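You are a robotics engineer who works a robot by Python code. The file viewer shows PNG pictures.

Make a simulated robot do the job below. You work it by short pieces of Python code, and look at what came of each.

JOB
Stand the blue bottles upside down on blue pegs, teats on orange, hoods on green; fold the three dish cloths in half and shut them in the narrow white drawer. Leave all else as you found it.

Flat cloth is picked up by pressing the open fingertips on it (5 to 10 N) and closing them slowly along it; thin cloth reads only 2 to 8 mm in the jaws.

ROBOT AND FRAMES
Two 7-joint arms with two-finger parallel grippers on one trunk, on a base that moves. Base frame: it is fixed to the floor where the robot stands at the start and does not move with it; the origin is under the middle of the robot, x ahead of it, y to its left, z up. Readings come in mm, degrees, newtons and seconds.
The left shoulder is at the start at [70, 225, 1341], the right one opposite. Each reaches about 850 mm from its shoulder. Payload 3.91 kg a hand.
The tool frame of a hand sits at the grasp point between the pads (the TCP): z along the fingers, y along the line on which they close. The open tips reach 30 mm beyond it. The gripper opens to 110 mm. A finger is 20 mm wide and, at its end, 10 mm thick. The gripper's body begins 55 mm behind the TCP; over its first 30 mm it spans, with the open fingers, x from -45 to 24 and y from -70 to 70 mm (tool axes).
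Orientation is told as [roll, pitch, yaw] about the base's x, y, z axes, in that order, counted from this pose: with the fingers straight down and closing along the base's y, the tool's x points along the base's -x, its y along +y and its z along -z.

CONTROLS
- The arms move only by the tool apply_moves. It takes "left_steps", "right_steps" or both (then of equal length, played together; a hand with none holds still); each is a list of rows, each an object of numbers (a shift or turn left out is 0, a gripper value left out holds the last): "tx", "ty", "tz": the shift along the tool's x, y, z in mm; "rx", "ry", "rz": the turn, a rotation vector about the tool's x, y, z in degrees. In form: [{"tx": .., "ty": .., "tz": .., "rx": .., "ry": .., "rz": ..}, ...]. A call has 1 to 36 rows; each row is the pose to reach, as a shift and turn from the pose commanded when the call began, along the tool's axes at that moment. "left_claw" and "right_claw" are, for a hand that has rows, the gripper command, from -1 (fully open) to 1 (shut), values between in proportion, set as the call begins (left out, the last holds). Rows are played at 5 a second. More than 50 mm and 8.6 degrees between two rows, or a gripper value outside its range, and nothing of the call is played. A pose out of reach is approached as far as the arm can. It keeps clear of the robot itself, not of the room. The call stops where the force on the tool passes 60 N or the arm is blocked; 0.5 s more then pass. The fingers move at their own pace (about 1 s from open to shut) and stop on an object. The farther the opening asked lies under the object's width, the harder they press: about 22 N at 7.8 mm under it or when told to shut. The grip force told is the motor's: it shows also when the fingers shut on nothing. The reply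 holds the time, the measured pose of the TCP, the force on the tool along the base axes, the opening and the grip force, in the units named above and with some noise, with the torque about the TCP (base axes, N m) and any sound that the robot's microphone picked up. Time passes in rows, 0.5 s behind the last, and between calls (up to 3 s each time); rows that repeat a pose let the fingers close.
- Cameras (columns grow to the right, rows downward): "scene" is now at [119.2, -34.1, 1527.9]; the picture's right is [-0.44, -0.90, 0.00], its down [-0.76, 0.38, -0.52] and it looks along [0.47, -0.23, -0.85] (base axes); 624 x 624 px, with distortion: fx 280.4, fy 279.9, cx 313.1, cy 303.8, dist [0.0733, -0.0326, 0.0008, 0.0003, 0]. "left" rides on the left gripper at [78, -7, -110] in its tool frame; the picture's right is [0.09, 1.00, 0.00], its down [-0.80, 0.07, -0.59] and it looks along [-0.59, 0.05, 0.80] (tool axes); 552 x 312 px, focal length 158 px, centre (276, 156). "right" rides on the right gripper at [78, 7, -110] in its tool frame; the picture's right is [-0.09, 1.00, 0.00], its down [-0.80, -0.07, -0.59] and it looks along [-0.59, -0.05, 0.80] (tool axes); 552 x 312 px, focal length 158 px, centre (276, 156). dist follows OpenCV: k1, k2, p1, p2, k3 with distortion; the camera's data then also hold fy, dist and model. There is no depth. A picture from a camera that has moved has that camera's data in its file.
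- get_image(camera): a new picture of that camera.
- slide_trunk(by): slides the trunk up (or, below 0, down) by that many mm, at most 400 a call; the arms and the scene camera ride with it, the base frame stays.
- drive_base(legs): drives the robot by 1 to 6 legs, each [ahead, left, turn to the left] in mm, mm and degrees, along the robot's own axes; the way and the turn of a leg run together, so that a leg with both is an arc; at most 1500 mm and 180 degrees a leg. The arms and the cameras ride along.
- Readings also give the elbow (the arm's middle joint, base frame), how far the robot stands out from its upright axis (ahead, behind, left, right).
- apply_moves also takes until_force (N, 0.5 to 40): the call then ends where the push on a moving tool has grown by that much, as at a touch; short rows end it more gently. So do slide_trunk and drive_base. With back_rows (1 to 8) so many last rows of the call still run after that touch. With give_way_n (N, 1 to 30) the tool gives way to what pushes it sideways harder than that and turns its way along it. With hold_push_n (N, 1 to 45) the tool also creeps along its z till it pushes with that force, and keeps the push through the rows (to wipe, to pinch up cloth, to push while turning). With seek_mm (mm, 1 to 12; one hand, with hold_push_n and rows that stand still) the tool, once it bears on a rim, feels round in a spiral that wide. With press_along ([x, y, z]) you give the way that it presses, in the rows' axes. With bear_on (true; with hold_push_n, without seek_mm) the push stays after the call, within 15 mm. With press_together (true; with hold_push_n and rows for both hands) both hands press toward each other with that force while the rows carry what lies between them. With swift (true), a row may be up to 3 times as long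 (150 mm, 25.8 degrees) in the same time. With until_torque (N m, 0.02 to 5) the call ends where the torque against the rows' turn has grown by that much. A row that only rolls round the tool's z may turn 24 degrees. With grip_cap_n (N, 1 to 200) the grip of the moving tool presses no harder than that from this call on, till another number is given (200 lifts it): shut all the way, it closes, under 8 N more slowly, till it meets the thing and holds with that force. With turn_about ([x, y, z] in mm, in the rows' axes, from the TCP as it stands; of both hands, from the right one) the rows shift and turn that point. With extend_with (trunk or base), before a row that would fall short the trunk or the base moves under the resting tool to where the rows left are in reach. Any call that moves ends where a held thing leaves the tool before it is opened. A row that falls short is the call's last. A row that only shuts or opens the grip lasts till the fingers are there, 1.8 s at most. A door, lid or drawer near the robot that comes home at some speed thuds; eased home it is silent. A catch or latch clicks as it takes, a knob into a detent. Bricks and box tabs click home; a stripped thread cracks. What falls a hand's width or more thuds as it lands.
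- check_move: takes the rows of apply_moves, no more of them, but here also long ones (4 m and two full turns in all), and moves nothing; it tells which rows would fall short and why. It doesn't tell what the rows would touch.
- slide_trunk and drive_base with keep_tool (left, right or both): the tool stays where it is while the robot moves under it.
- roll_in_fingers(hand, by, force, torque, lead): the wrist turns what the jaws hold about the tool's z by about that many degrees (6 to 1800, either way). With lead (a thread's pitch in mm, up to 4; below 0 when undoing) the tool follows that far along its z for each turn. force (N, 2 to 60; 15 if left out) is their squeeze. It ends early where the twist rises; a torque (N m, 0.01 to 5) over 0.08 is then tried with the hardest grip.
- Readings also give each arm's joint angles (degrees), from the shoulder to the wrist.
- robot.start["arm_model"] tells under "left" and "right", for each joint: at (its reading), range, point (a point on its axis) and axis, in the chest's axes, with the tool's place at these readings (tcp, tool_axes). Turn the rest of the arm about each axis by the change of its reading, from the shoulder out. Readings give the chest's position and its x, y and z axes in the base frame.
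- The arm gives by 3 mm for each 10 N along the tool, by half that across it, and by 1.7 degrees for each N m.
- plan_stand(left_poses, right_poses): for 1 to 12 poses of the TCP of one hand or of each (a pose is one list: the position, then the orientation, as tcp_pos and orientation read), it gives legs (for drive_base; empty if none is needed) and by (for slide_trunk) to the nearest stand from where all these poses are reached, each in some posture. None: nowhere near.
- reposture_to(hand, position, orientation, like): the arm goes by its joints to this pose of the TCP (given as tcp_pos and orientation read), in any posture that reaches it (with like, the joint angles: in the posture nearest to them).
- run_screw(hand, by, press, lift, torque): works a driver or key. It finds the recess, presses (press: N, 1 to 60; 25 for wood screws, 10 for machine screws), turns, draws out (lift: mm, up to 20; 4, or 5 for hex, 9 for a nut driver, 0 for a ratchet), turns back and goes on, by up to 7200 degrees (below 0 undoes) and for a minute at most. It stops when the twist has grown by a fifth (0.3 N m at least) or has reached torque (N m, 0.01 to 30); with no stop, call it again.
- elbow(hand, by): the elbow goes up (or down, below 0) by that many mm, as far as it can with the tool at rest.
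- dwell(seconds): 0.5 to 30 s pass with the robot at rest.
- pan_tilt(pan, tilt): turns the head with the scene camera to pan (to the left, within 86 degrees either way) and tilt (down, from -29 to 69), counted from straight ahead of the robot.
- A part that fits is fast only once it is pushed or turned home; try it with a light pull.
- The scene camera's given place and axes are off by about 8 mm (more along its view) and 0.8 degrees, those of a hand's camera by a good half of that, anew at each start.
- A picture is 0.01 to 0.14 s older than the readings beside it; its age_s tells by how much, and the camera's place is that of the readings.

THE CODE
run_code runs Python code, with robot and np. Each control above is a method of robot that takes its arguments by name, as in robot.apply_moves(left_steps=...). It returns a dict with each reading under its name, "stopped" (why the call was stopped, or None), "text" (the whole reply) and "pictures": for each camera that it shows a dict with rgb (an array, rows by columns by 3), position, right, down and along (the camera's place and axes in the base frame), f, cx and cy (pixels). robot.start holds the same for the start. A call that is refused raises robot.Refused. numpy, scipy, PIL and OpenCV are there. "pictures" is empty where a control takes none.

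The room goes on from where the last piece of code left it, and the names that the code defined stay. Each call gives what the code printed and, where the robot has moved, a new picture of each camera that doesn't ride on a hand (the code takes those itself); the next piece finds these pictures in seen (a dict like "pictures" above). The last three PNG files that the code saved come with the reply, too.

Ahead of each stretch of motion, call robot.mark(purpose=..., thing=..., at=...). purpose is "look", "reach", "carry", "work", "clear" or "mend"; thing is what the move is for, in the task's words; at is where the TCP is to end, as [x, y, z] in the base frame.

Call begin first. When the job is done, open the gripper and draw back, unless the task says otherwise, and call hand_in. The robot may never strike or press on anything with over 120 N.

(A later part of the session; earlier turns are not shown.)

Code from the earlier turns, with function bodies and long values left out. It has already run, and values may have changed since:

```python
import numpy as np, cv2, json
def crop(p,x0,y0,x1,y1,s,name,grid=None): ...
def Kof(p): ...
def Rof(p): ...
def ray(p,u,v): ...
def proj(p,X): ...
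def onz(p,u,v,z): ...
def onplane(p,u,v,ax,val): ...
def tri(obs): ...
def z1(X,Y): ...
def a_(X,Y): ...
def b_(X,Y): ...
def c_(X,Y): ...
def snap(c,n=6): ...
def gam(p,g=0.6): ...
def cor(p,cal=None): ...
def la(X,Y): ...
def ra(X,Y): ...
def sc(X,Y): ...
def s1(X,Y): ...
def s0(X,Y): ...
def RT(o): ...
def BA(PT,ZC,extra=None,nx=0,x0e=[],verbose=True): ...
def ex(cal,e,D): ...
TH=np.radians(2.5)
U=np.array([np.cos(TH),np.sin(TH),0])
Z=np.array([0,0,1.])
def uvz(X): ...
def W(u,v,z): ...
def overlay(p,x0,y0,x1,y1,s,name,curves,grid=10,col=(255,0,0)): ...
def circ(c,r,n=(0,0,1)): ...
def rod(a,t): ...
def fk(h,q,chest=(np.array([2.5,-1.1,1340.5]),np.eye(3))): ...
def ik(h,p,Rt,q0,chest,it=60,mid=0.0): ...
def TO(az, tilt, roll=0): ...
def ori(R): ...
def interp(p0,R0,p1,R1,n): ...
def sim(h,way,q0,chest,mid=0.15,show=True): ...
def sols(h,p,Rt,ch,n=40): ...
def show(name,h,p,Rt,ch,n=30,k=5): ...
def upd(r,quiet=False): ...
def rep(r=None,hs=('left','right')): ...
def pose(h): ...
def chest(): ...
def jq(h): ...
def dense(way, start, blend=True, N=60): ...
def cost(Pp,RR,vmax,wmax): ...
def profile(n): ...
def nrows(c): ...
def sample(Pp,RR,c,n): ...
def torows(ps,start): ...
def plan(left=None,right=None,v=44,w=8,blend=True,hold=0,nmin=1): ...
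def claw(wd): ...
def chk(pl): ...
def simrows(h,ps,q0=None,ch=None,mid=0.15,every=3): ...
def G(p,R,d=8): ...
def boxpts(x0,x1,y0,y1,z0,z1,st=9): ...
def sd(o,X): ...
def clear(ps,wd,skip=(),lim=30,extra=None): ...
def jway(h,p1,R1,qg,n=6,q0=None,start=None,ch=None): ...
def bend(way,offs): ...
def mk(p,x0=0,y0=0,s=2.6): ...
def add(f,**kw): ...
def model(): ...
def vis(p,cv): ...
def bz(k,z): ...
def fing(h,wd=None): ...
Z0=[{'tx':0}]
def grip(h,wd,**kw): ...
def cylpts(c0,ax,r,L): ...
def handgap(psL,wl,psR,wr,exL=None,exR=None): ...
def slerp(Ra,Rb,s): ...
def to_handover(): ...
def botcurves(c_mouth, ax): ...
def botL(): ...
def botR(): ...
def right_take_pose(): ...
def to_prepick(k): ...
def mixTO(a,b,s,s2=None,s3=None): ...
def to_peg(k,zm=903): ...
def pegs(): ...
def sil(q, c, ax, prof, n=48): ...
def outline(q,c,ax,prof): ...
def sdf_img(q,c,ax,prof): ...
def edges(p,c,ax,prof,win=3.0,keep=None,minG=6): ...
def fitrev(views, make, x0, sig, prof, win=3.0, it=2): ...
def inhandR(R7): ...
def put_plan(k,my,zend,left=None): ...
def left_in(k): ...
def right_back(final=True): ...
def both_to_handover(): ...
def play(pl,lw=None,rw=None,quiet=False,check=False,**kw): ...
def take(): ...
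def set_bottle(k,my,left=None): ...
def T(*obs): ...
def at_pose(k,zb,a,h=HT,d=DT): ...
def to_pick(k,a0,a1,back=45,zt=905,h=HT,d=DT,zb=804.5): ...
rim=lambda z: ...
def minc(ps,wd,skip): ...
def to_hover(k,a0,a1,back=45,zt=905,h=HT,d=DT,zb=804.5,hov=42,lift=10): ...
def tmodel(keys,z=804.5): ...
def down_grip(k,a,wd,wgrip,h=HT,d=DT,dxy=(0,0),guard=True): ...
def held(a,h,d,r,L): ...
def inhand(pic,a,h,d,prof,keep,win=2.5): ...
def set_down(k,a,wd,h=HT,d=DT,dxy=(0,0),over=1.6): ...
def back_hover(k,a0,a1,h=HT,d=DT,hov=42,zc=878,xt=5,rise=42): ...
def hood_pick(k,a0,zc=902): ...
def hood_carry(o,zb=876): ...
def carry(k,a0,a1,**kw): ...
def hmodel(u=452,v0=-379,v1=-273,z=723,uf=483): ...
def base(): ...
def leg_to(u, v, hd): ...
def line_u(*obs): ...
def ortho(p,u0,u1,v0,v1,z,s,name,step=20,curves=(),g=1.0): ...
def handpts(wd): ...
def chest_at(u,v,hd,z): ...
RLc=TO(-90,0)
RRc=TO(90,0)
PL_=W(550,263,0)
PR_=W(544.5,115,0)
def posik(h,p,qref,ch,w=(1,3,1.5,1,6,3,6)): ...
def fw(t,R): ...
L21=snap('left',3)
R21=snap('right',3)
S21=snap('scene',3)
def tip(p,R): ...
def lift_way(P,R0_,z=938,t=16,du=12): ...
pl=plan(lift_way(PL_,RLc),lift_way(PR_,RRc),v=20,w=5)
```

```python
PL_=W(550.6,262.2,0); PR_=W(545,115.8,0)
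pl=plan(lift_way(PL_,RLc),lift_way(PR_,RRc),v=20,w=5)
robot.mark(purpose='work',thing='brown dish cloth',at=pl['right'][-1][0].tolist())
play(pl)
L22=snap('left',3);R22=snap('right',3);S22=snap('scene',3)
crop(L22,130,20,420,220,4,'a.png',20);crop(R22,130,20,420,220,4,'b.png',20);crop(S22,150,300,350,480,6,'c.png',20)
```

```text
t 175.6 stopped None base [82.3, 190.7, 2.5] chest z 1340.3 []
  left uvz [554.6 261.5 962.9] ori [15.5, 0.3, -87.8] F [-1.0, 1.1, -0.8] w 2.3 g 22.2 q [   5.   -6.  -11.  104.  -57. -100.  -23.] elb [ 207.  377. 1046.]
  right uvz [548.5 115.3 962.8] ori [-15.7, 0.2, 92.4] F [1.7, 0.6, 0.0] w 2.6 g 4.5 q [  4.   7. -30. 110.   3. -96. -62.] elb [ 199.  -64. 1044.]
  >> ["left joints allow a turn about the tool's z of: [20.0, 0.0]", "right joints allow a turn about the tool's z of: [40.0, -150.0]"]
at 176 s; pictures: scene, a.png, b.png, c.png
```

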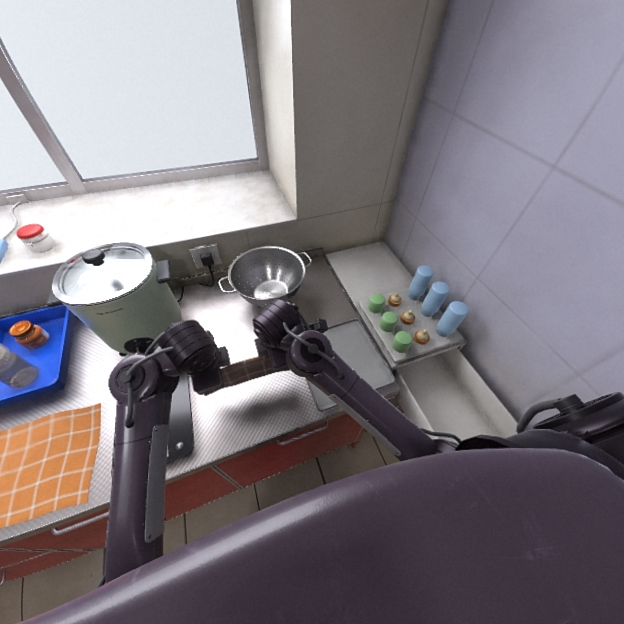

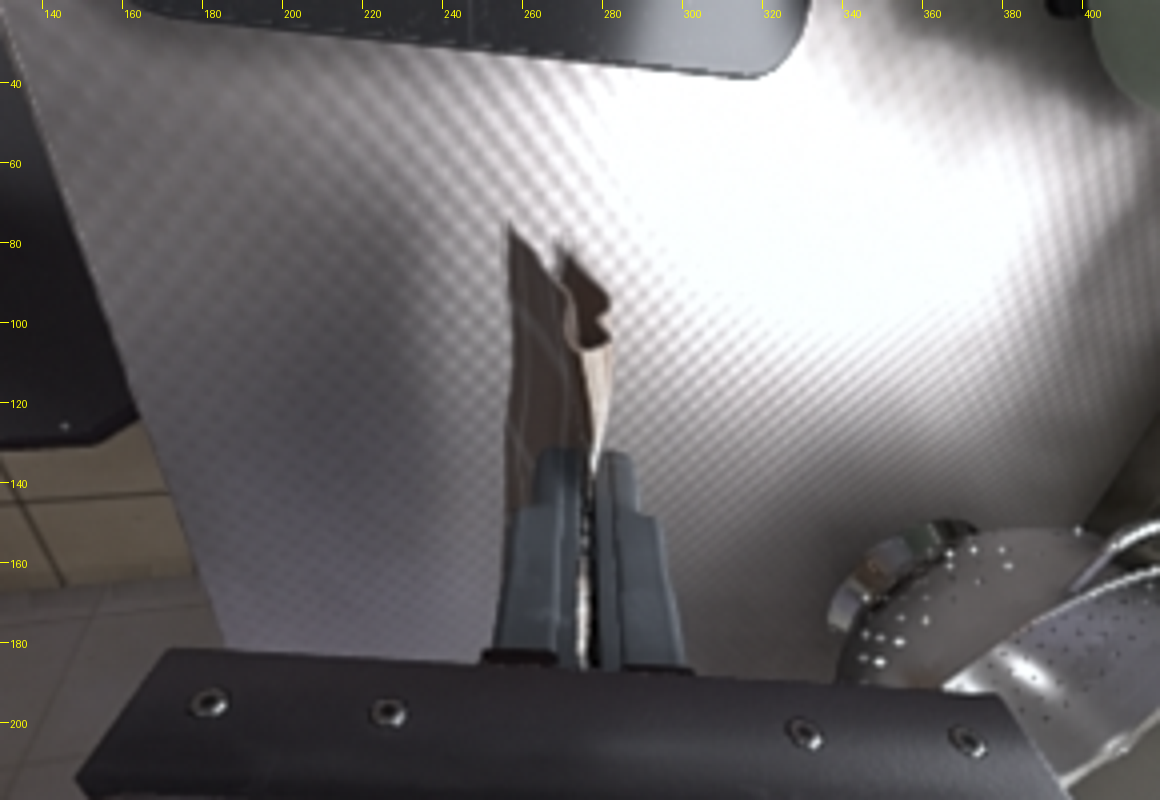

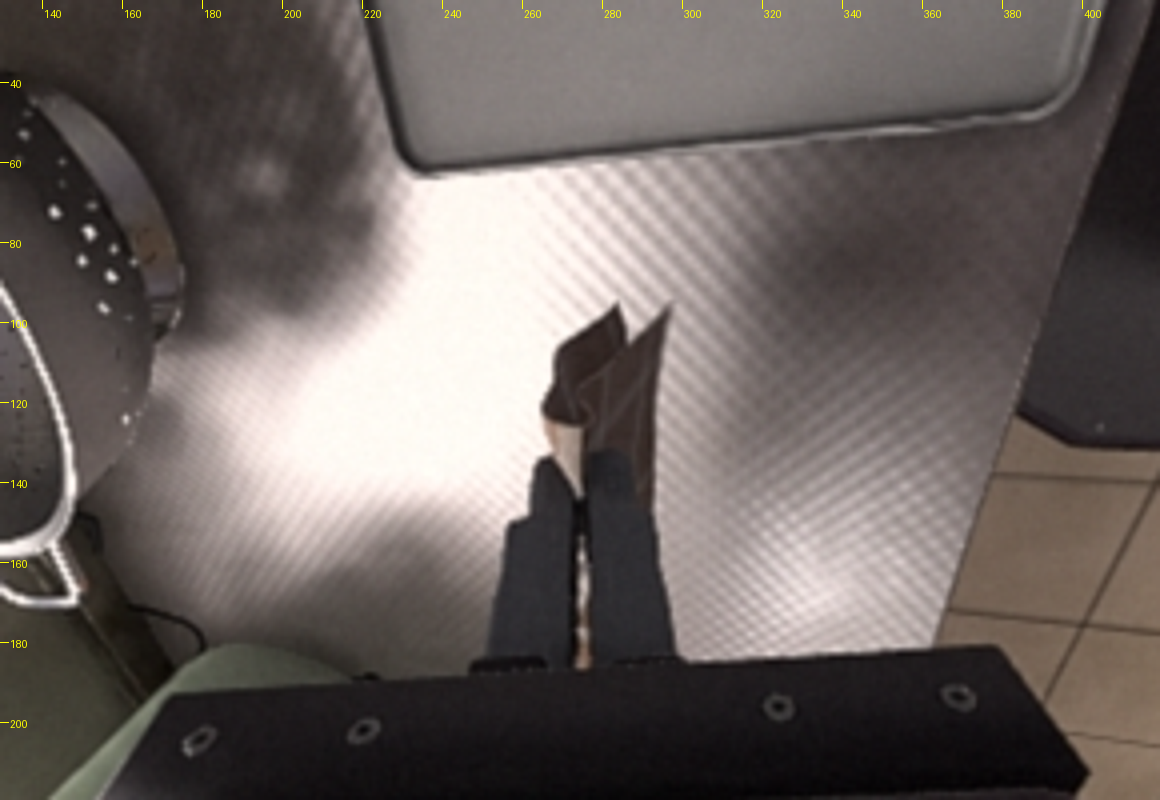

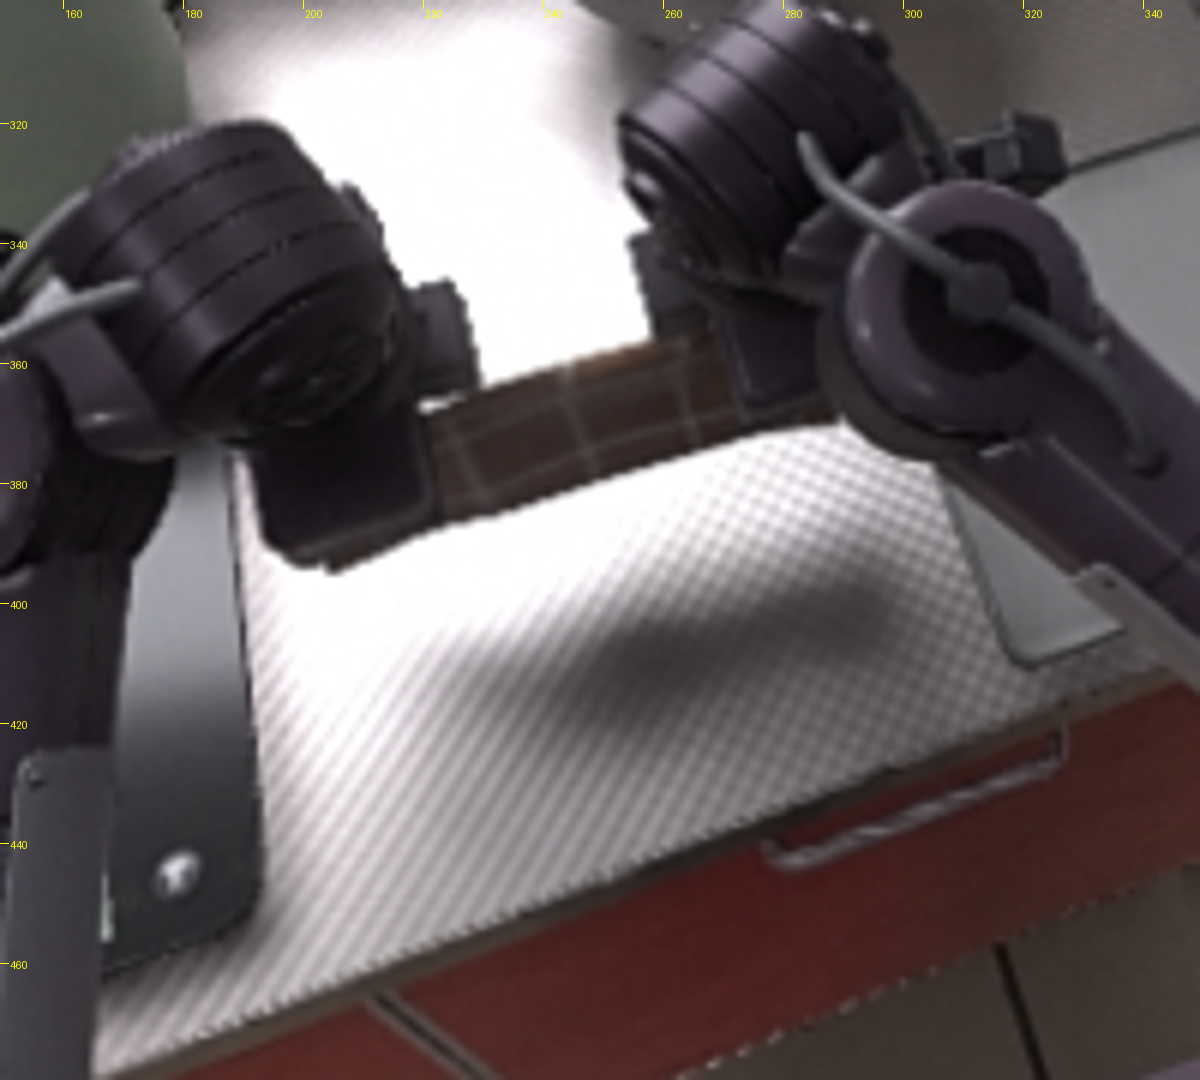

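```python
def relpose(h):
    x,y,hd=base(); Rb=rod(Z,np.radians(hd)); p,R=pose(h); return Rb.T@(p-[x,y,0]),Rb.T@R
CLOTH=np.array([[x,0,z] for x in np.linspace(-75,45,7) for z in np.linspace(0,115,7)],float)
def sweep(track,lim=60,cloth=True,wd=3):
    for h in('left','right'):
        pr,Rr=relpose(h); ps=[]
        for u,v,hd in track:
            Rb=rod(Z,np.radians(hd)+TH); ps.append((W(u,v,0)+Rb@pr,Rb@Rr))
        clear(ps,wd,lim=lim,extra=CLOTH if cloth else None)
b0=uvz([*base()[:2],0]); print(b0)
sweep([(b0[0]+30*s,b0[1]-122*s,-70*s) for s in np.linspace(0,1,21)])
robot.mark(purpose='carry',thing='brown dish cloth',at=W(235,-385,960).tolist())
upd(robot.drive_base(legs=[[30,-122,-70]]))
print(uvz([*base()[:2],0]))
r=upd(robot.pan_tilt(pan=0,tilt=62),True)
S23=snap('scene',4);L23=snap('left',3);R23=snap('right',3)
def drmodel(zf=681):
    return [np.array([W(u,v,z) for u,v in[(481,-222),(187,-222),(187,-427),(481,-427)]]) for z in(zf,773)]
overlay(L23,0,0,552,312,2.4,'a.png',drmodel(),20);overlay(R23,0,0,552,312,2.4,'b.png',drmodel(),20);overlay(S23,150,150,450,450,4,'c.png',drmodel(),20)
```

```text
[ 90.5 186.9   0. ]
clearance {'counter': (52, 11), 'scale': (51, 0), 'tray': (47, 4), 'trayrimL': (40, 4), 'trayrimR': (40, 11), 'cab': (51, 13), 'gr1': (7, 15), 'rack': (37, 15), 'tor1': (51, 17), 'wall': (50, 20)}
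clearance {'counter': (52, 11), 'tray': (47, 3), 'trayrimL': (40, 3), 'trayrimR': (40, 11), 'cab': (51, 11), 'rack': (39, 11), 'gr1': (43, 12), 'trayrimF': (59, 9), 'wall': (14, 20)}
t 180.1 stopped None base [40.3, 76.4, -67.4] chest z 1340.3 []
  left uvz [ 272.9 -334.8  962.8] ori [15.5, 0.2, -157.8] F [0.3, 0.7, -0.4] w 2.3 g 22.2 q [   5.   -6.  -11.  104.  -57. -100.  -23.] elb [ 264.   33. 1046.]
  right uvz [ 133.2 -379.2  962.8] ori [-15.6, 0.2, 22.3] F [0.2, -1.9, 1.2] w 2.6 g 4.4 q [  4.   7. -30. 110.   3. -96. -62.] elb [-154. -111. 1044.]
[43.6 74.6  0. ]
at 181 s; pictures: scene, a.png, b.png, c.png
```

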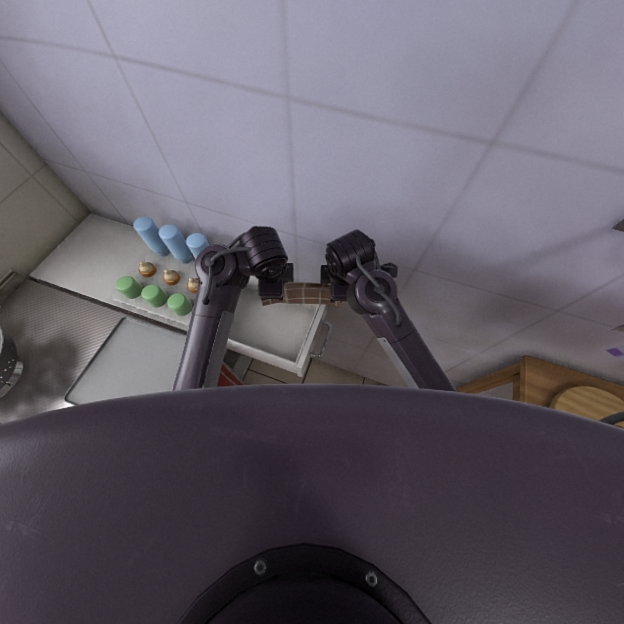

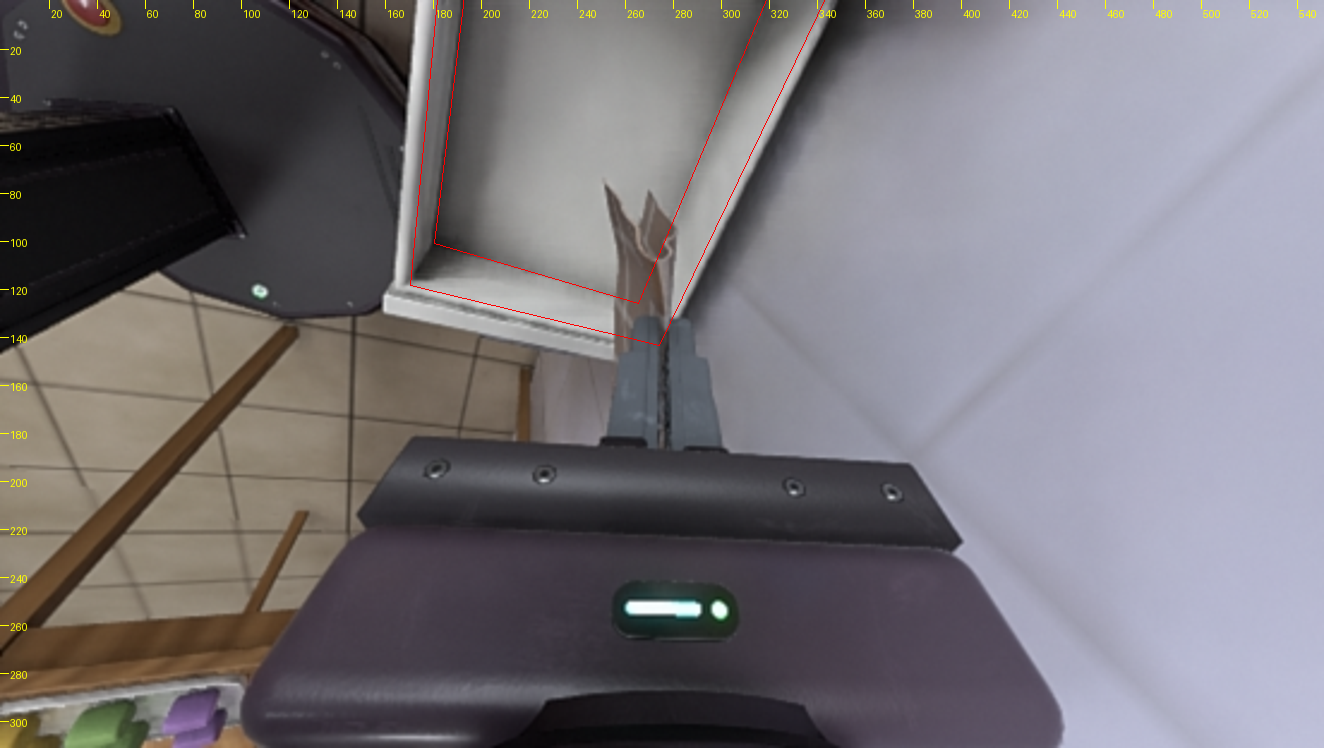

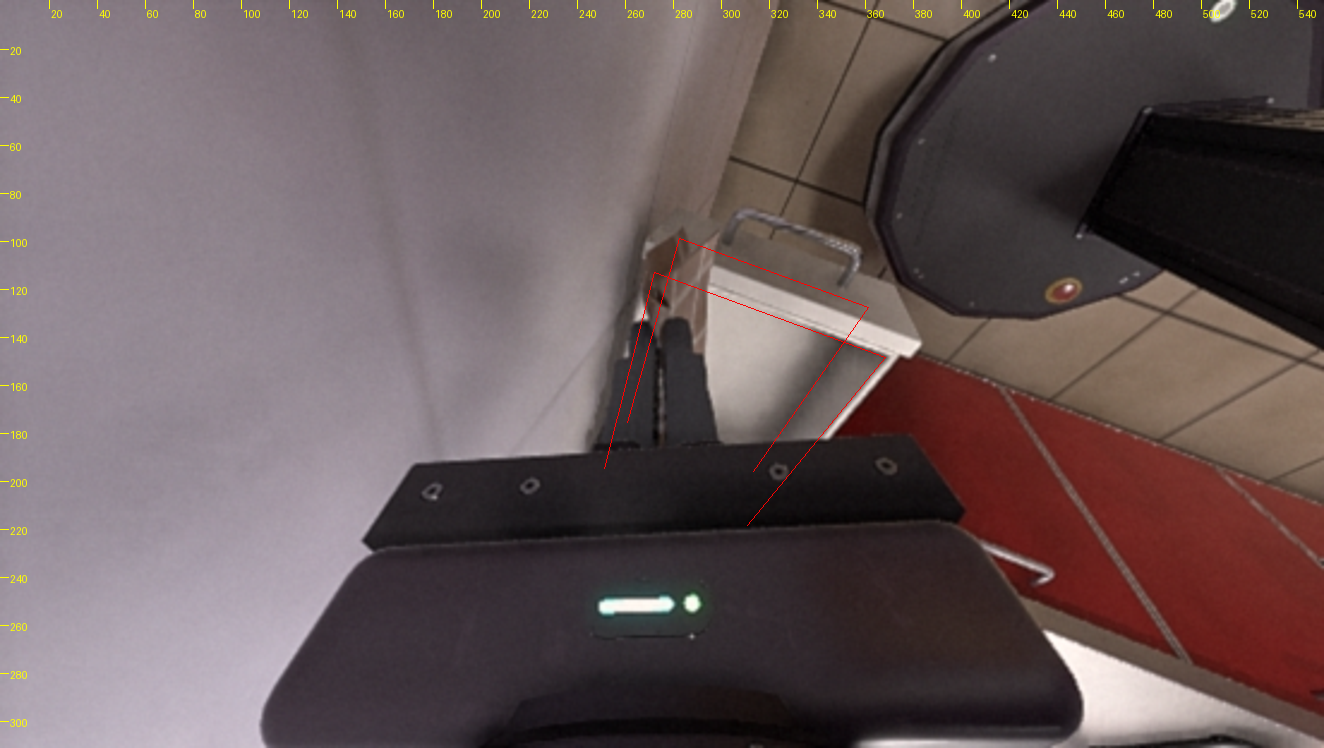

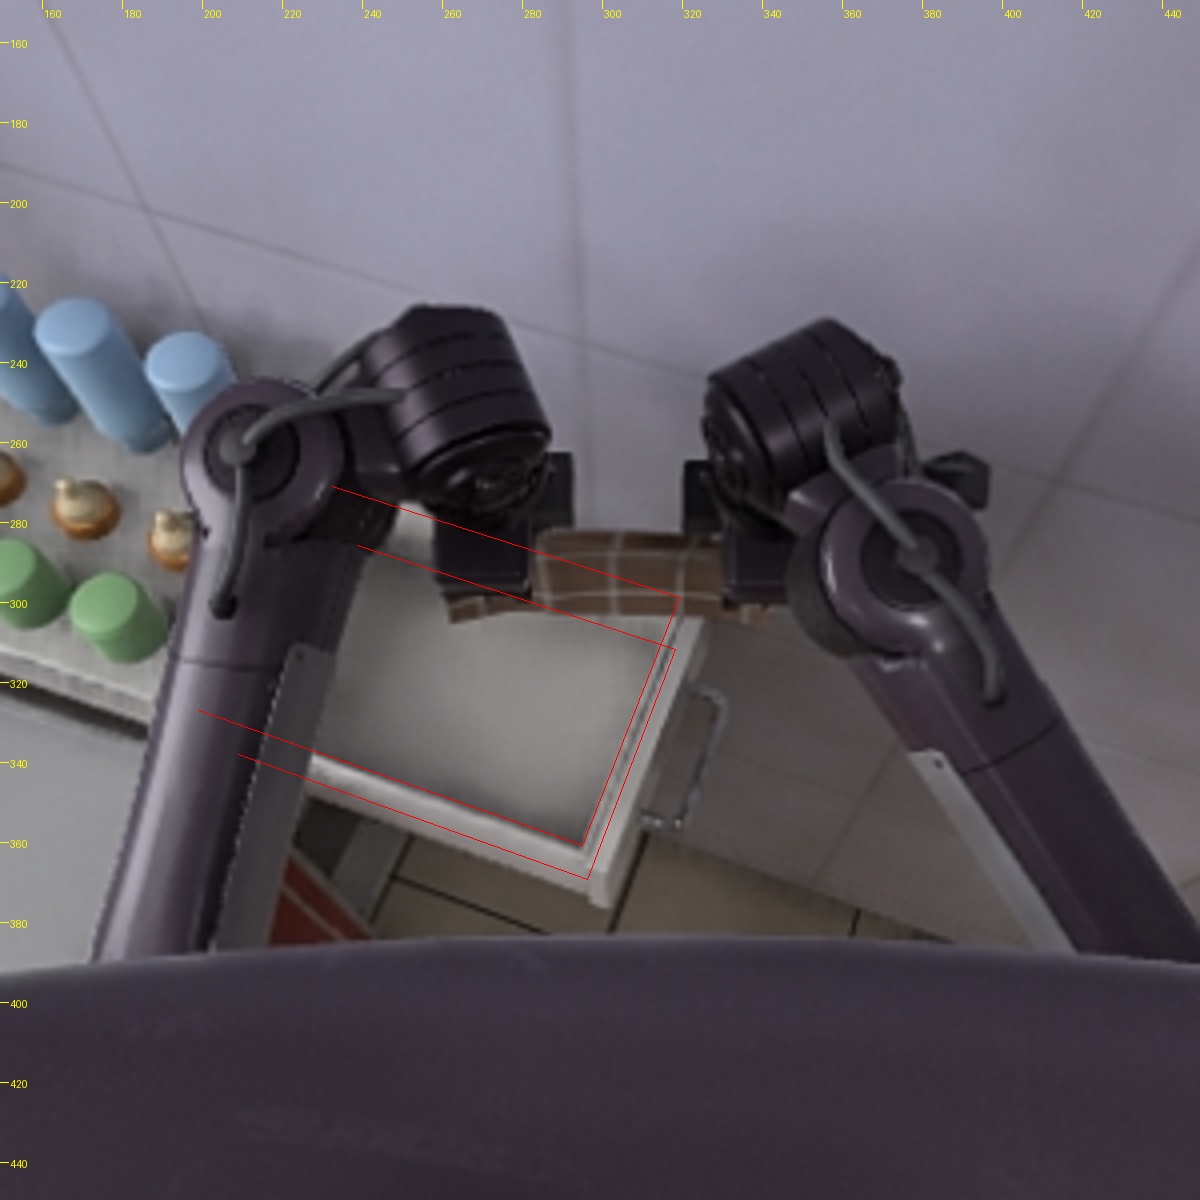

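```python
def PF(u,v,z,yaw,t): return (W(u,v,z),rod(Z,np.radians(yaw)+TH)@rod(np.array([0,1.,0]),-np.radians(t)))
def pair_now():
    (pa,Ra),(pb,Rb)=pose('left'),pose('right'); a=pa+30*Ra[:,2]; b=pb+30*Rb[:,2]; m=uvz((a+b)/2)
    xl=uvz(Ra[:,0]-Rb[:,0]); yaw=np.degrees(np.arctan2(xl[1],xl[0]))-90
    F=rod(Z,np.radians(yaw)+TH).T@(Ra[:,2]+Rb[:,2]); t=np.degrees(np.arctan2(F[0],-F[2]))
    d=rod(Z,np.radians(yaw)+TH).T@(a-b)
    return np.array([*m,yaw,t]),d
def pair_plan(keys,d,v=36,w=7,start=None):
    s0=pair_now()[0] if start is None else start
    Pp,RR=dense([PF(*k) for k in keys],PF(*s0)); c=cost(Pp,RR,v,w); ps=sample(Pp,RR,c,nrows(c[-1]))
    B=rod(Z,-TH); out={'left':[],'right':[]}
    for p,R in ps:
        out['left'].append(tip(p+R@d/2,R@B@RLc)); out['right'].append(tip(p-R@d/2,R@B@RRc))
    return out
s0,dpair=pair_now(); print(s0,dpair); dpair[2]=0
YD=-88.5
pl1=pair_plan([(300,-378,895,YD+2,16),(309,-384,840,YD,16),(309,-386,782,YD,16)],dpair,v=30)
pl2=pair_plan([(309,-378,764,YD,14),(309,-345,728,YD,7),(309,-305,693,YD,0)],dpair,v=14,w=4,start=np.array([309,-386,782,YD,16]))
for h in pl1:
    simrows(h,pl1[h]+pl2[h],mid=.03,every=3); clear(pl1[h]+pl2[h],3,lim=40); clear(pl1[h],3,lim=40,extra=CLOTH[np.abs(CLOTH[:,0])<46]*[1,1,.97])
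chk({h:pl1[h]+pl2[h] for h in pl1})
```

```text
[ 205.5 -364.8  933.8  -70.2   15.6] [  5.3 146.7   0.1]
0 [ 284.1 -337.4  963.1] [  5.  -5. -10. 104. -52. -98. -30.] dq 7 err 0 elb [ 270.   32. 1045.] wr [ 268. -289. 1146.]
3 [ 358.7 -359.   940.1] [  9.  -4.   1.  96. -50. -90. -53.] dq 7 err 0 elb [ 288.   17. 1048.] wr [ 352. -307. 1123.]
6 [ 382.2 -376.6  865.7] [ 14.   8.  -7.  81. -45. -73. -56.] dq 6 err 0 elb [ 347.   17. 1055.] wr [ 381. -324. 1048.]
9 [ 382.2 -378.4  811.6] [ 16.  12. -17.  72. -37. -62. -56.] dq 2 err 0 elb [ 370.   15. 1062.] wr [ 381. -326.  994.]
12 [ 382.2 -366.8  786.1] [ 17.  13. -19.  67. -38. -61. -55.] dq 2 err 0 elb [ 373.   10. 1064.] wr [ 381. -325.  972.]
15 [ 382.3 -341.9  758. ] [ 18.  12. -20.  62. -39. -62. -54.] dq 2 err 0 elb [ 373.    7. 1065.] wr [ 382. -319.  947.]
18 [ 382.4 -315.2  731.4] [ 18.  12. -21.  57. -40. -62. -54.] dq 2 err 0 elb [ 373.    5. 1066.] wr [ 382. -309.  921.]
20 [ 382.4 -305.7  723. ] [ 18.  12. -22.  55. -41. -62. -53.] dq 1 err 0 elb [ 374.    4. 1066.] wr [ 382. -306.  913.]
clearance {'wall': (29, 8), 'blue1': (26, 8), 'drR': (31, 9), 'tnor1': (35, 20), 'tor1': (20, 20), 'gr1': (28, 20), 'rack': (15, 20), 'drB': (12, 20), 'cab': (21, 20), 'drL': (14, 20)}
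clearance {'wall': (29, 8), 'drR': (17, 9), 'blue1': (26, 8), 'drB': (23, 9)}
0 [ 143.4 -379.1  961.7] [  6.   7. -31. 108.   4. -96. -61.] dq 2 err 0 elb [-147. -120. 1045.] wr [ 127. -331. 1145.]
3 [ 212.7 -374.1  938.7] [ 17.   3. -44.  93.  10. -94. -45.] dq 6 err 0 elb [-109. -161. 1057.] wr [ 206. -323. 1121.]
6 [ 235.4 -375.3  864.2] [ 19.  -1. -48.  77.  13. -83. -37.] dq 5 err 0 elb [ -86. -161. 1061.] wr [ 234. -323. 1047.]
9 [ 235.4 -377.1  810.1] [ 19.  -3. -47.  67.  10. -74. -34.] dq 2 err 0 elb [ -77. -158. 1062.] wr [ 234. -325.  993.]
12 [ 235.5 -365.5  784.9] [ 18.  -5. -45.  62.   5. -72. -32.] dq 2 err 0 elb [ -69. -153. 1062.] wr [ 234. -324.  970.]
15 [ 235.5 -340.5  757.3] [ 17.  -7. -42.  57.  -1. -71. -29.] dq 2 err 0 elb [ -59. -145. 1062.] wr [ 235. -317.  946.]
18 [ 235.6 -313.7  731.2] [ 17.  -9. -39.  51.  -7. -69. -26.] dq 2 err 0 elb [ -50. -140. 1064.] wr [ 235. -308.  921.]
20 [ 235.6 -304.3  723. ] [ 18. -10. -39.  49. -10. -68. -23.] dq 1 err 0 elb [ -47. -142. 1065.] wr [ 236. -304.  913.]
clearance {'wall': (24, 0), 'drR': (32, 9), 'drF': (23, 20), 'drB': (12, 20), 'drL': (12, 20)}
clearance {'wall': (24, 0), 'drF': (4, 9), 'drR': (18, 9), 'drB': (22, 9)}
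21 rows: every row is in reach
at 181 s; pictures: scene
```

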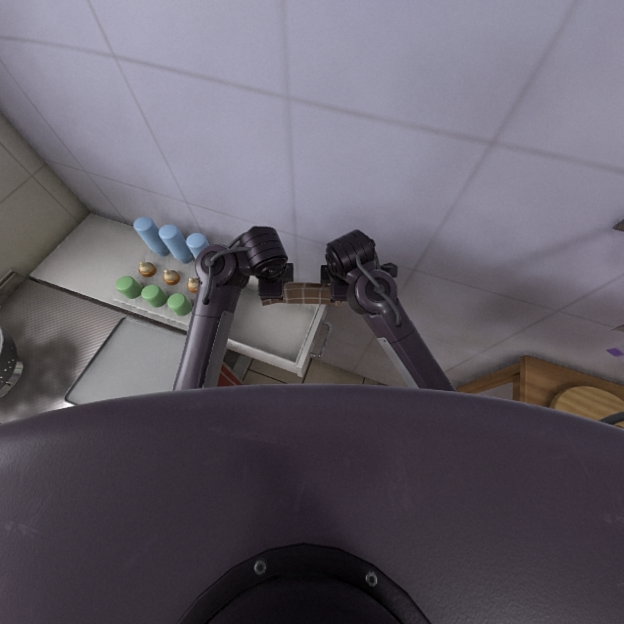

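```python
robot.mark(purpose='carry',thing='brown dish cloth',at=pl2['right'][-1][0].tolist())
play(pl1)
print(pair_now())
L24=snap('left',3);R24=snap('right',3);S24=snap('scene',3)
overlay(gam(L24,.8),130,0,420,200,4,'a.png',drmodel(),20);overlay(gam(R24,.8),130,0,420,200,4,'b.png',drmodel(),20);overlay(gam(S24,.8),200,240,360,400,7,'c.png',drmodel(),20)
```

```text
t 184.6 stopped None base [40.3, 76.5, -67.4] chest z 1340.3 []
  left uvz [ 382.3 -378.7  812. ] ori [16.2, 0.1, -176.0] F [1.4, 1.3, -1.4] w 2.3 g 21.7 q [ 17.  15. -20.  72. -41. -60. -50.] elb [ 383.   16. 1067.]
  right uvz [ 235.4 -377.1  810.5] ori [-16.2, 0.0, 4.2] F [0.2, -1.8, 1.2] w 2.6 g 4.6 q [ 18.  -2. -48.  68.  11. -75. -35.] elb [ -80. -156. 1061.]
  >> ["left joints allow a turn about the tool's z of: [220.0, -120.0]", "right joints allow a turn about the tool's z of: [30.0, -280.0]"]
(array([ 309.1, -386.3,  782.4,  -88.4,   16.2]), array([  5.7, 146.9,   1.5]))
at 185 s; pictures: scene, a.png, b.png, c.png
```

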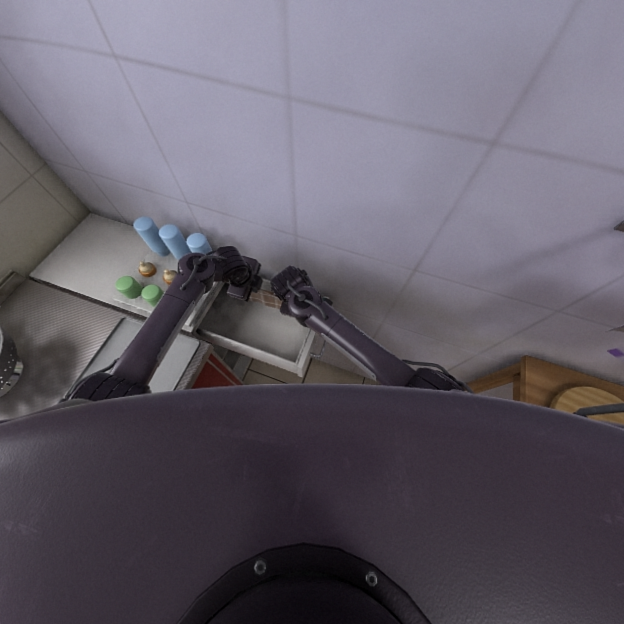

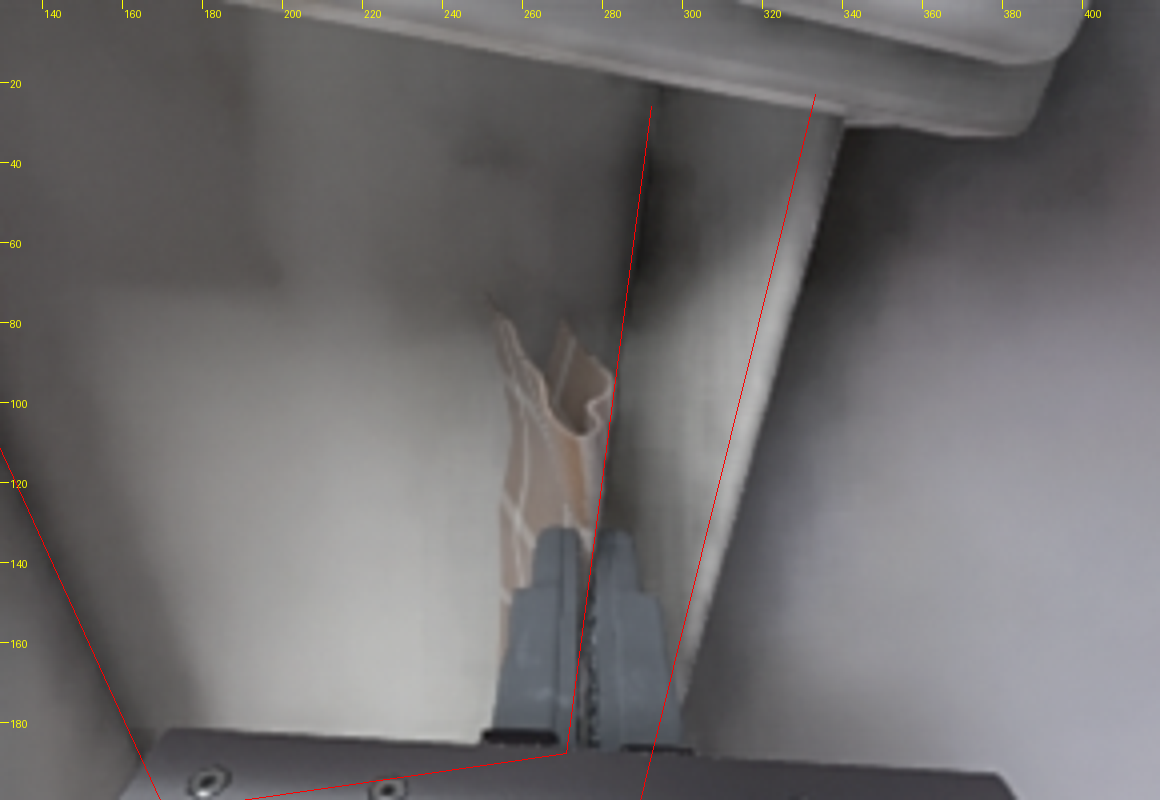

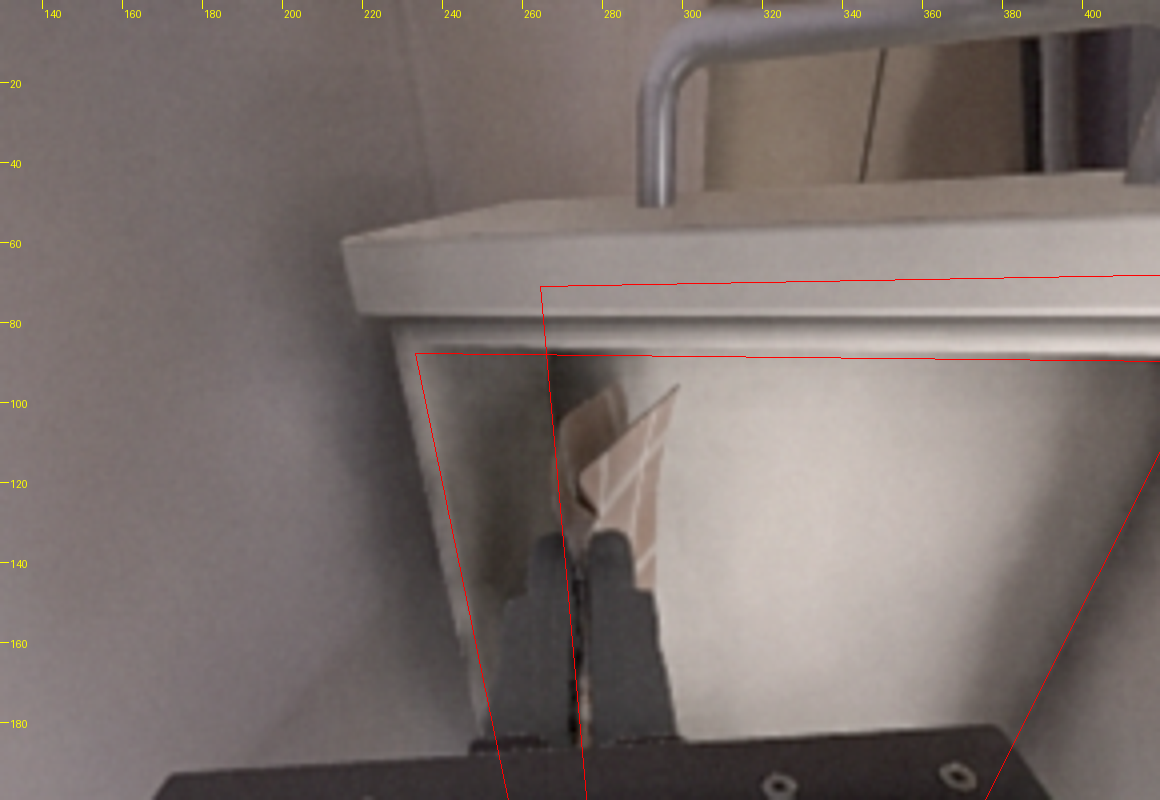

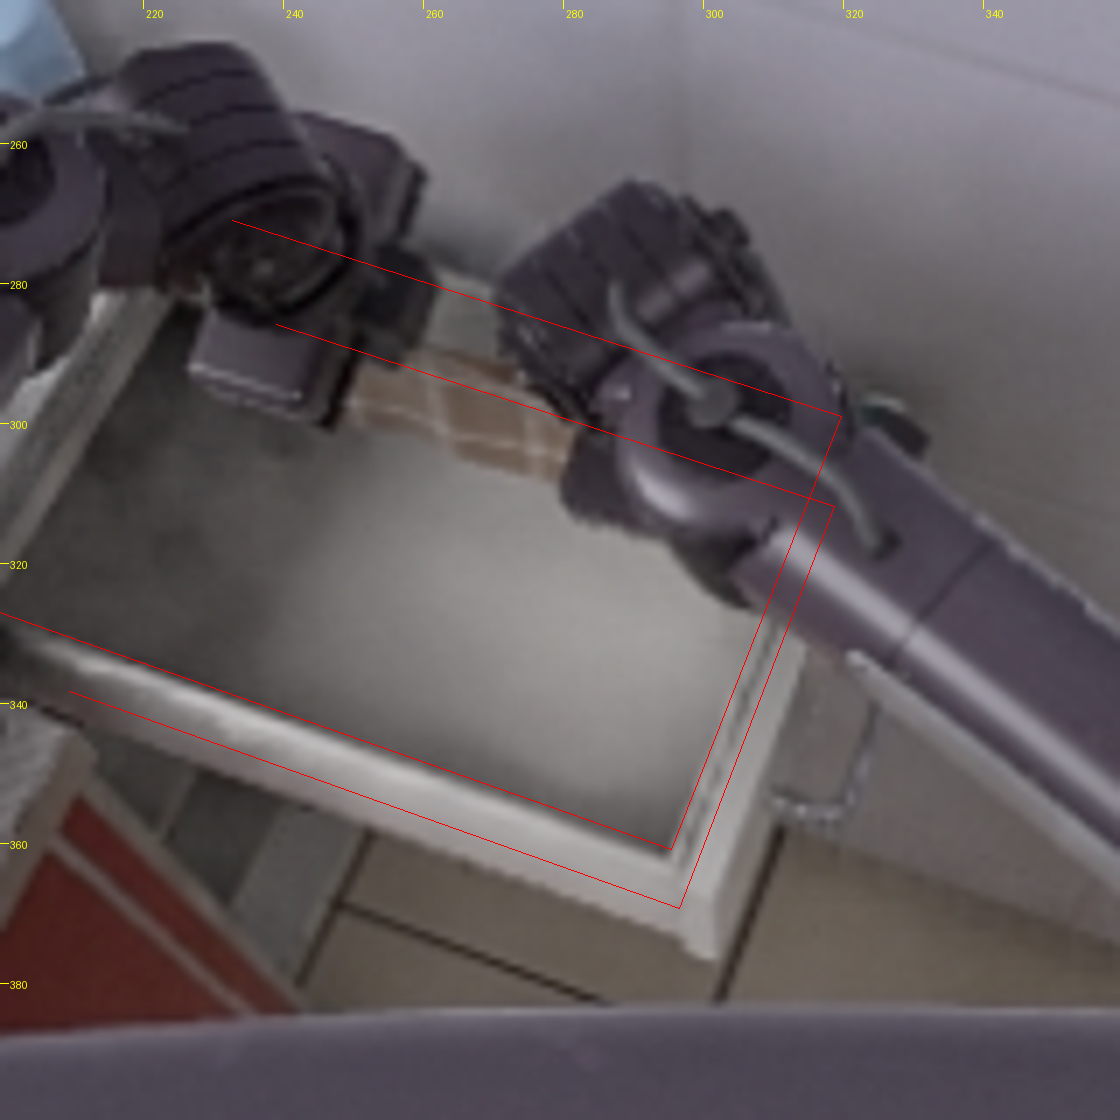

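```python
def laydown(zf,vend=-303):
    s=pair_now()[0]; u=s[0]
    return pair_plan([(u,s[1]+1,zf+89,YD,16),(u,s[1]+31,zf+69,YD,11),(u,vend-22,zf+39,YD,4),(u,vend,zf+13,YD,0)],dpair,v=12,w=4)
pl2=laydown(680)
for h in pl2: clear(pl2[h],3,lim=30)
robot.mark(purpose='work',thing='brown dish cloth',at=pl2['right'][-1][0].tolist())
play(pl2,check=True)
print(pair_now())
def look3(x0=130,x1=420,y1=200):
    global Lx,Rx,Sx
    Lx=snap('left',3);Rx=snap('right',3);Sx=snap('scene',3)
    overlay(gam(Lx,.7),x0,0,x1,y1,4,'a.png',drmodel(),20);overlay(gam(Rx,.7),x0,0,x1,y1,4,'b.png',drmodel(),20)
    c=proj(cor(Sx),W(320,-325,700)).astype(int); overlay(gam(Sx,.7),c[0]-80,c[1]-70,c[0]+80,c[1]+70,7,'c.png',drmodel(),20)
look3()
```

```text
clearance {'wall': (29, 0), 'blue1': (26, 0), 'drR': (30, 1), 'tor1': (20, 12), 'rack': (15, 12), 'drL': (12, 12), 'drB': (12, 12), 'cab': (21, 12), 'gr1': (26, 12)}
clearance {'drF': (23, 12), 'drL': (10, 12), 'drB': (12, 12)}
t 188.8 stopped None base [40.3, 76.5, -67.4] chest z 1340.2 []
  left uvz [ 382.1 -303.6  723.1] ori [0.1, -0.1, -175.9] F [0.0, 0.0, -0.6] w 2.3 g 22.1 q [ 18.  13. -22.  57. -42. -62. -51.] elb [ 375.   10. 1066.]
  right uvz [ 236.1 -301.2  722.7] ori [0.0, -0.1, 3.7] F [0.2, -1.6, -0.2] w 2.6 g 4.5 q [ 20.  -7. -43.  48. -21. -66.  -9.] elb [ -55. -155. 1067.]
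  >> ["left joints allow a turn about the tool's z of: [210.0, -150.0]", "right joints allow a turn about the tool's z of: [0.0, -270.0]"]
(array([ 309.1, -302.4,  692.9,  -88.6,    0.1]), array([  6. , 145.8,   0.4]))
at 189 s; pictures: scene, a.png, b.png, c.png
```

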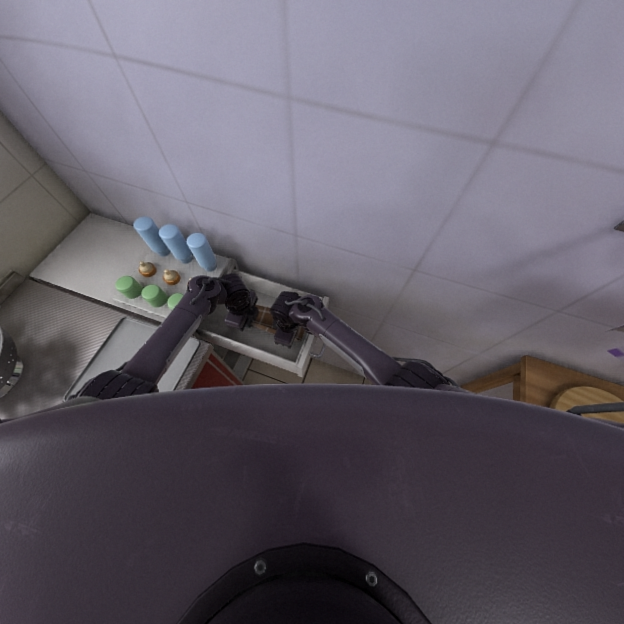

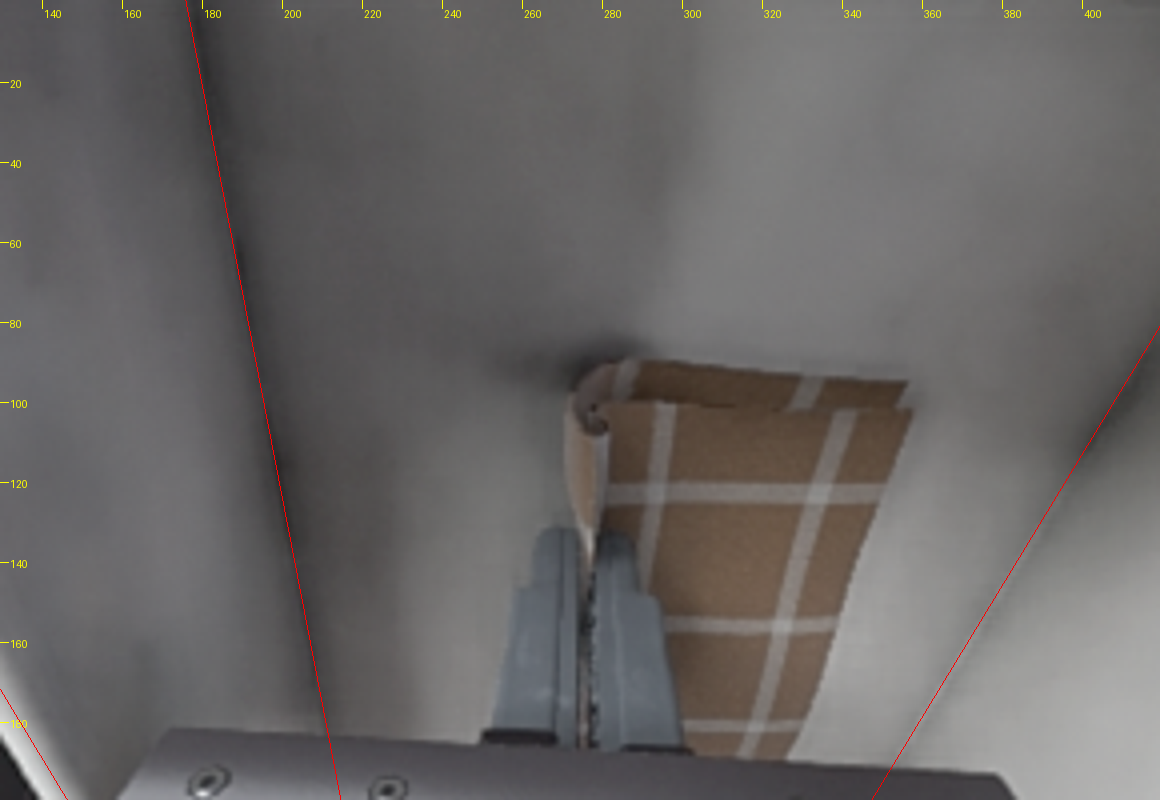

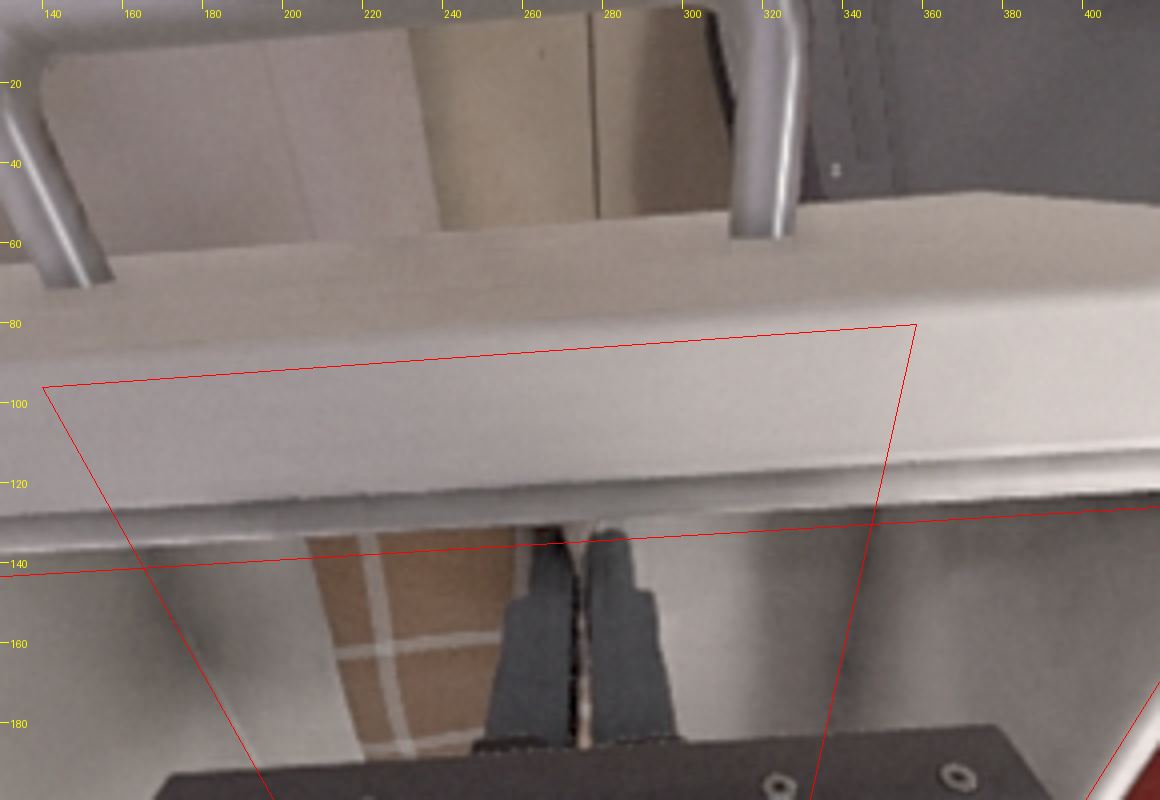

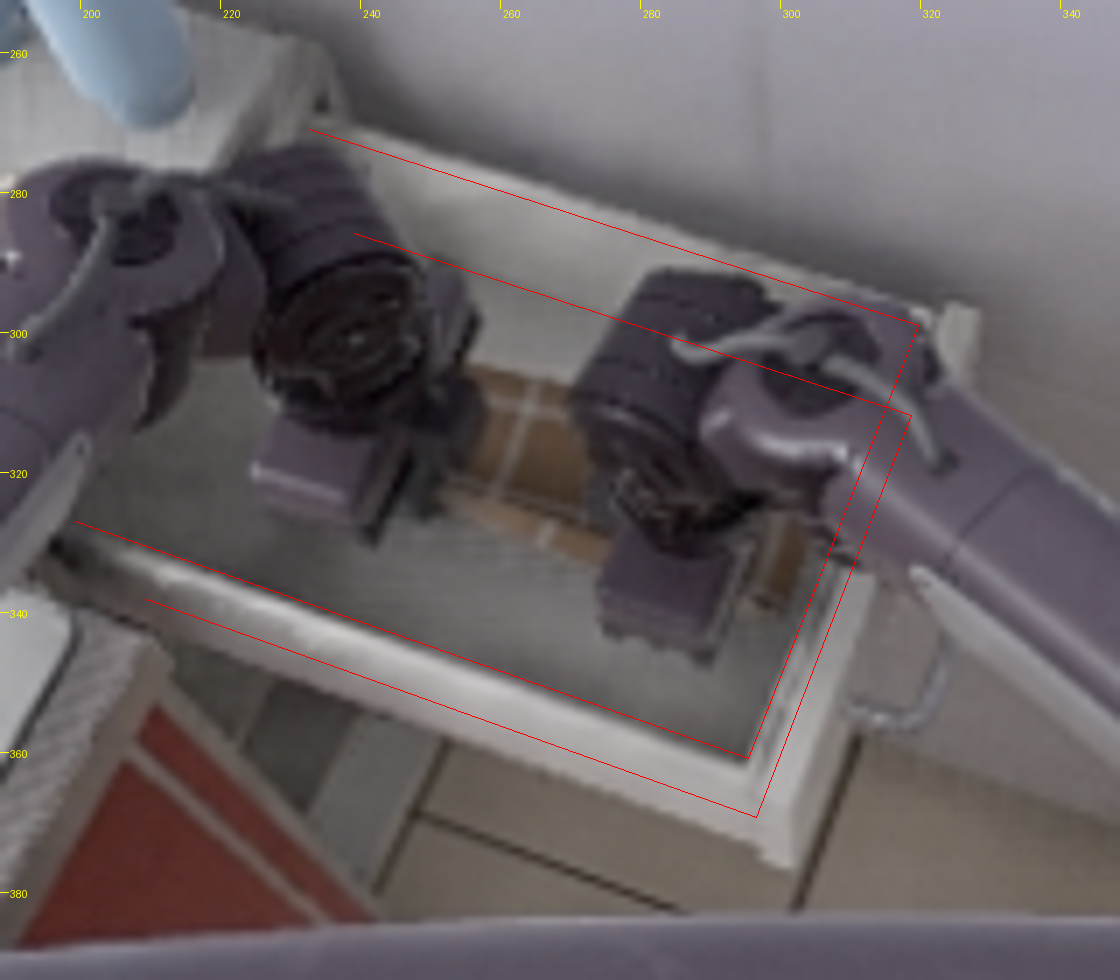

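```python
robot.mark(purpose='clear',thing='brown dish cloth',at=pose('right')[0].tolist())
upd(robot.apply_moves(left_steps=Z0,right_steps=Z0,left_claw=claw(34),right_claw=claw(34)))
look3()
```

```text
t 190.1 stopped None base [40.3, 76.5, -67.4] chest z 1340.1 []
  left uvz [ 382.4 -303.6  723.1] ori [0.1, -0.2, -175.9] F [0.0, -0.4, -0.5] w 34.3 g 0.1 q [ 18.  13. -22.  57. -42. -62. -51.] elb [ 375.   10. 1066.]
  right uvz [ 236.1 -301.3  722.8] ori [0.0, 0.0, 3.7] F [0.1, -1.8, 0.2] w 33.7 g 0.0 q [ 20.  -7. -43.  48. -21. -66.  -9.] elb [ -54. -155. 1067.]
  >> ['left_mean force: [0.23, 0.09, -0.54]', 'right_mean force: [0.18, -1.73, 0.2]', "left joints allow a turn about the tool's z of: [210.0, -150.0]", "right joints allow a turn about the tool's z of: [0.0, -270.0]"]
at 190 s; pictures: scene, a.png, b.png, c.png
```

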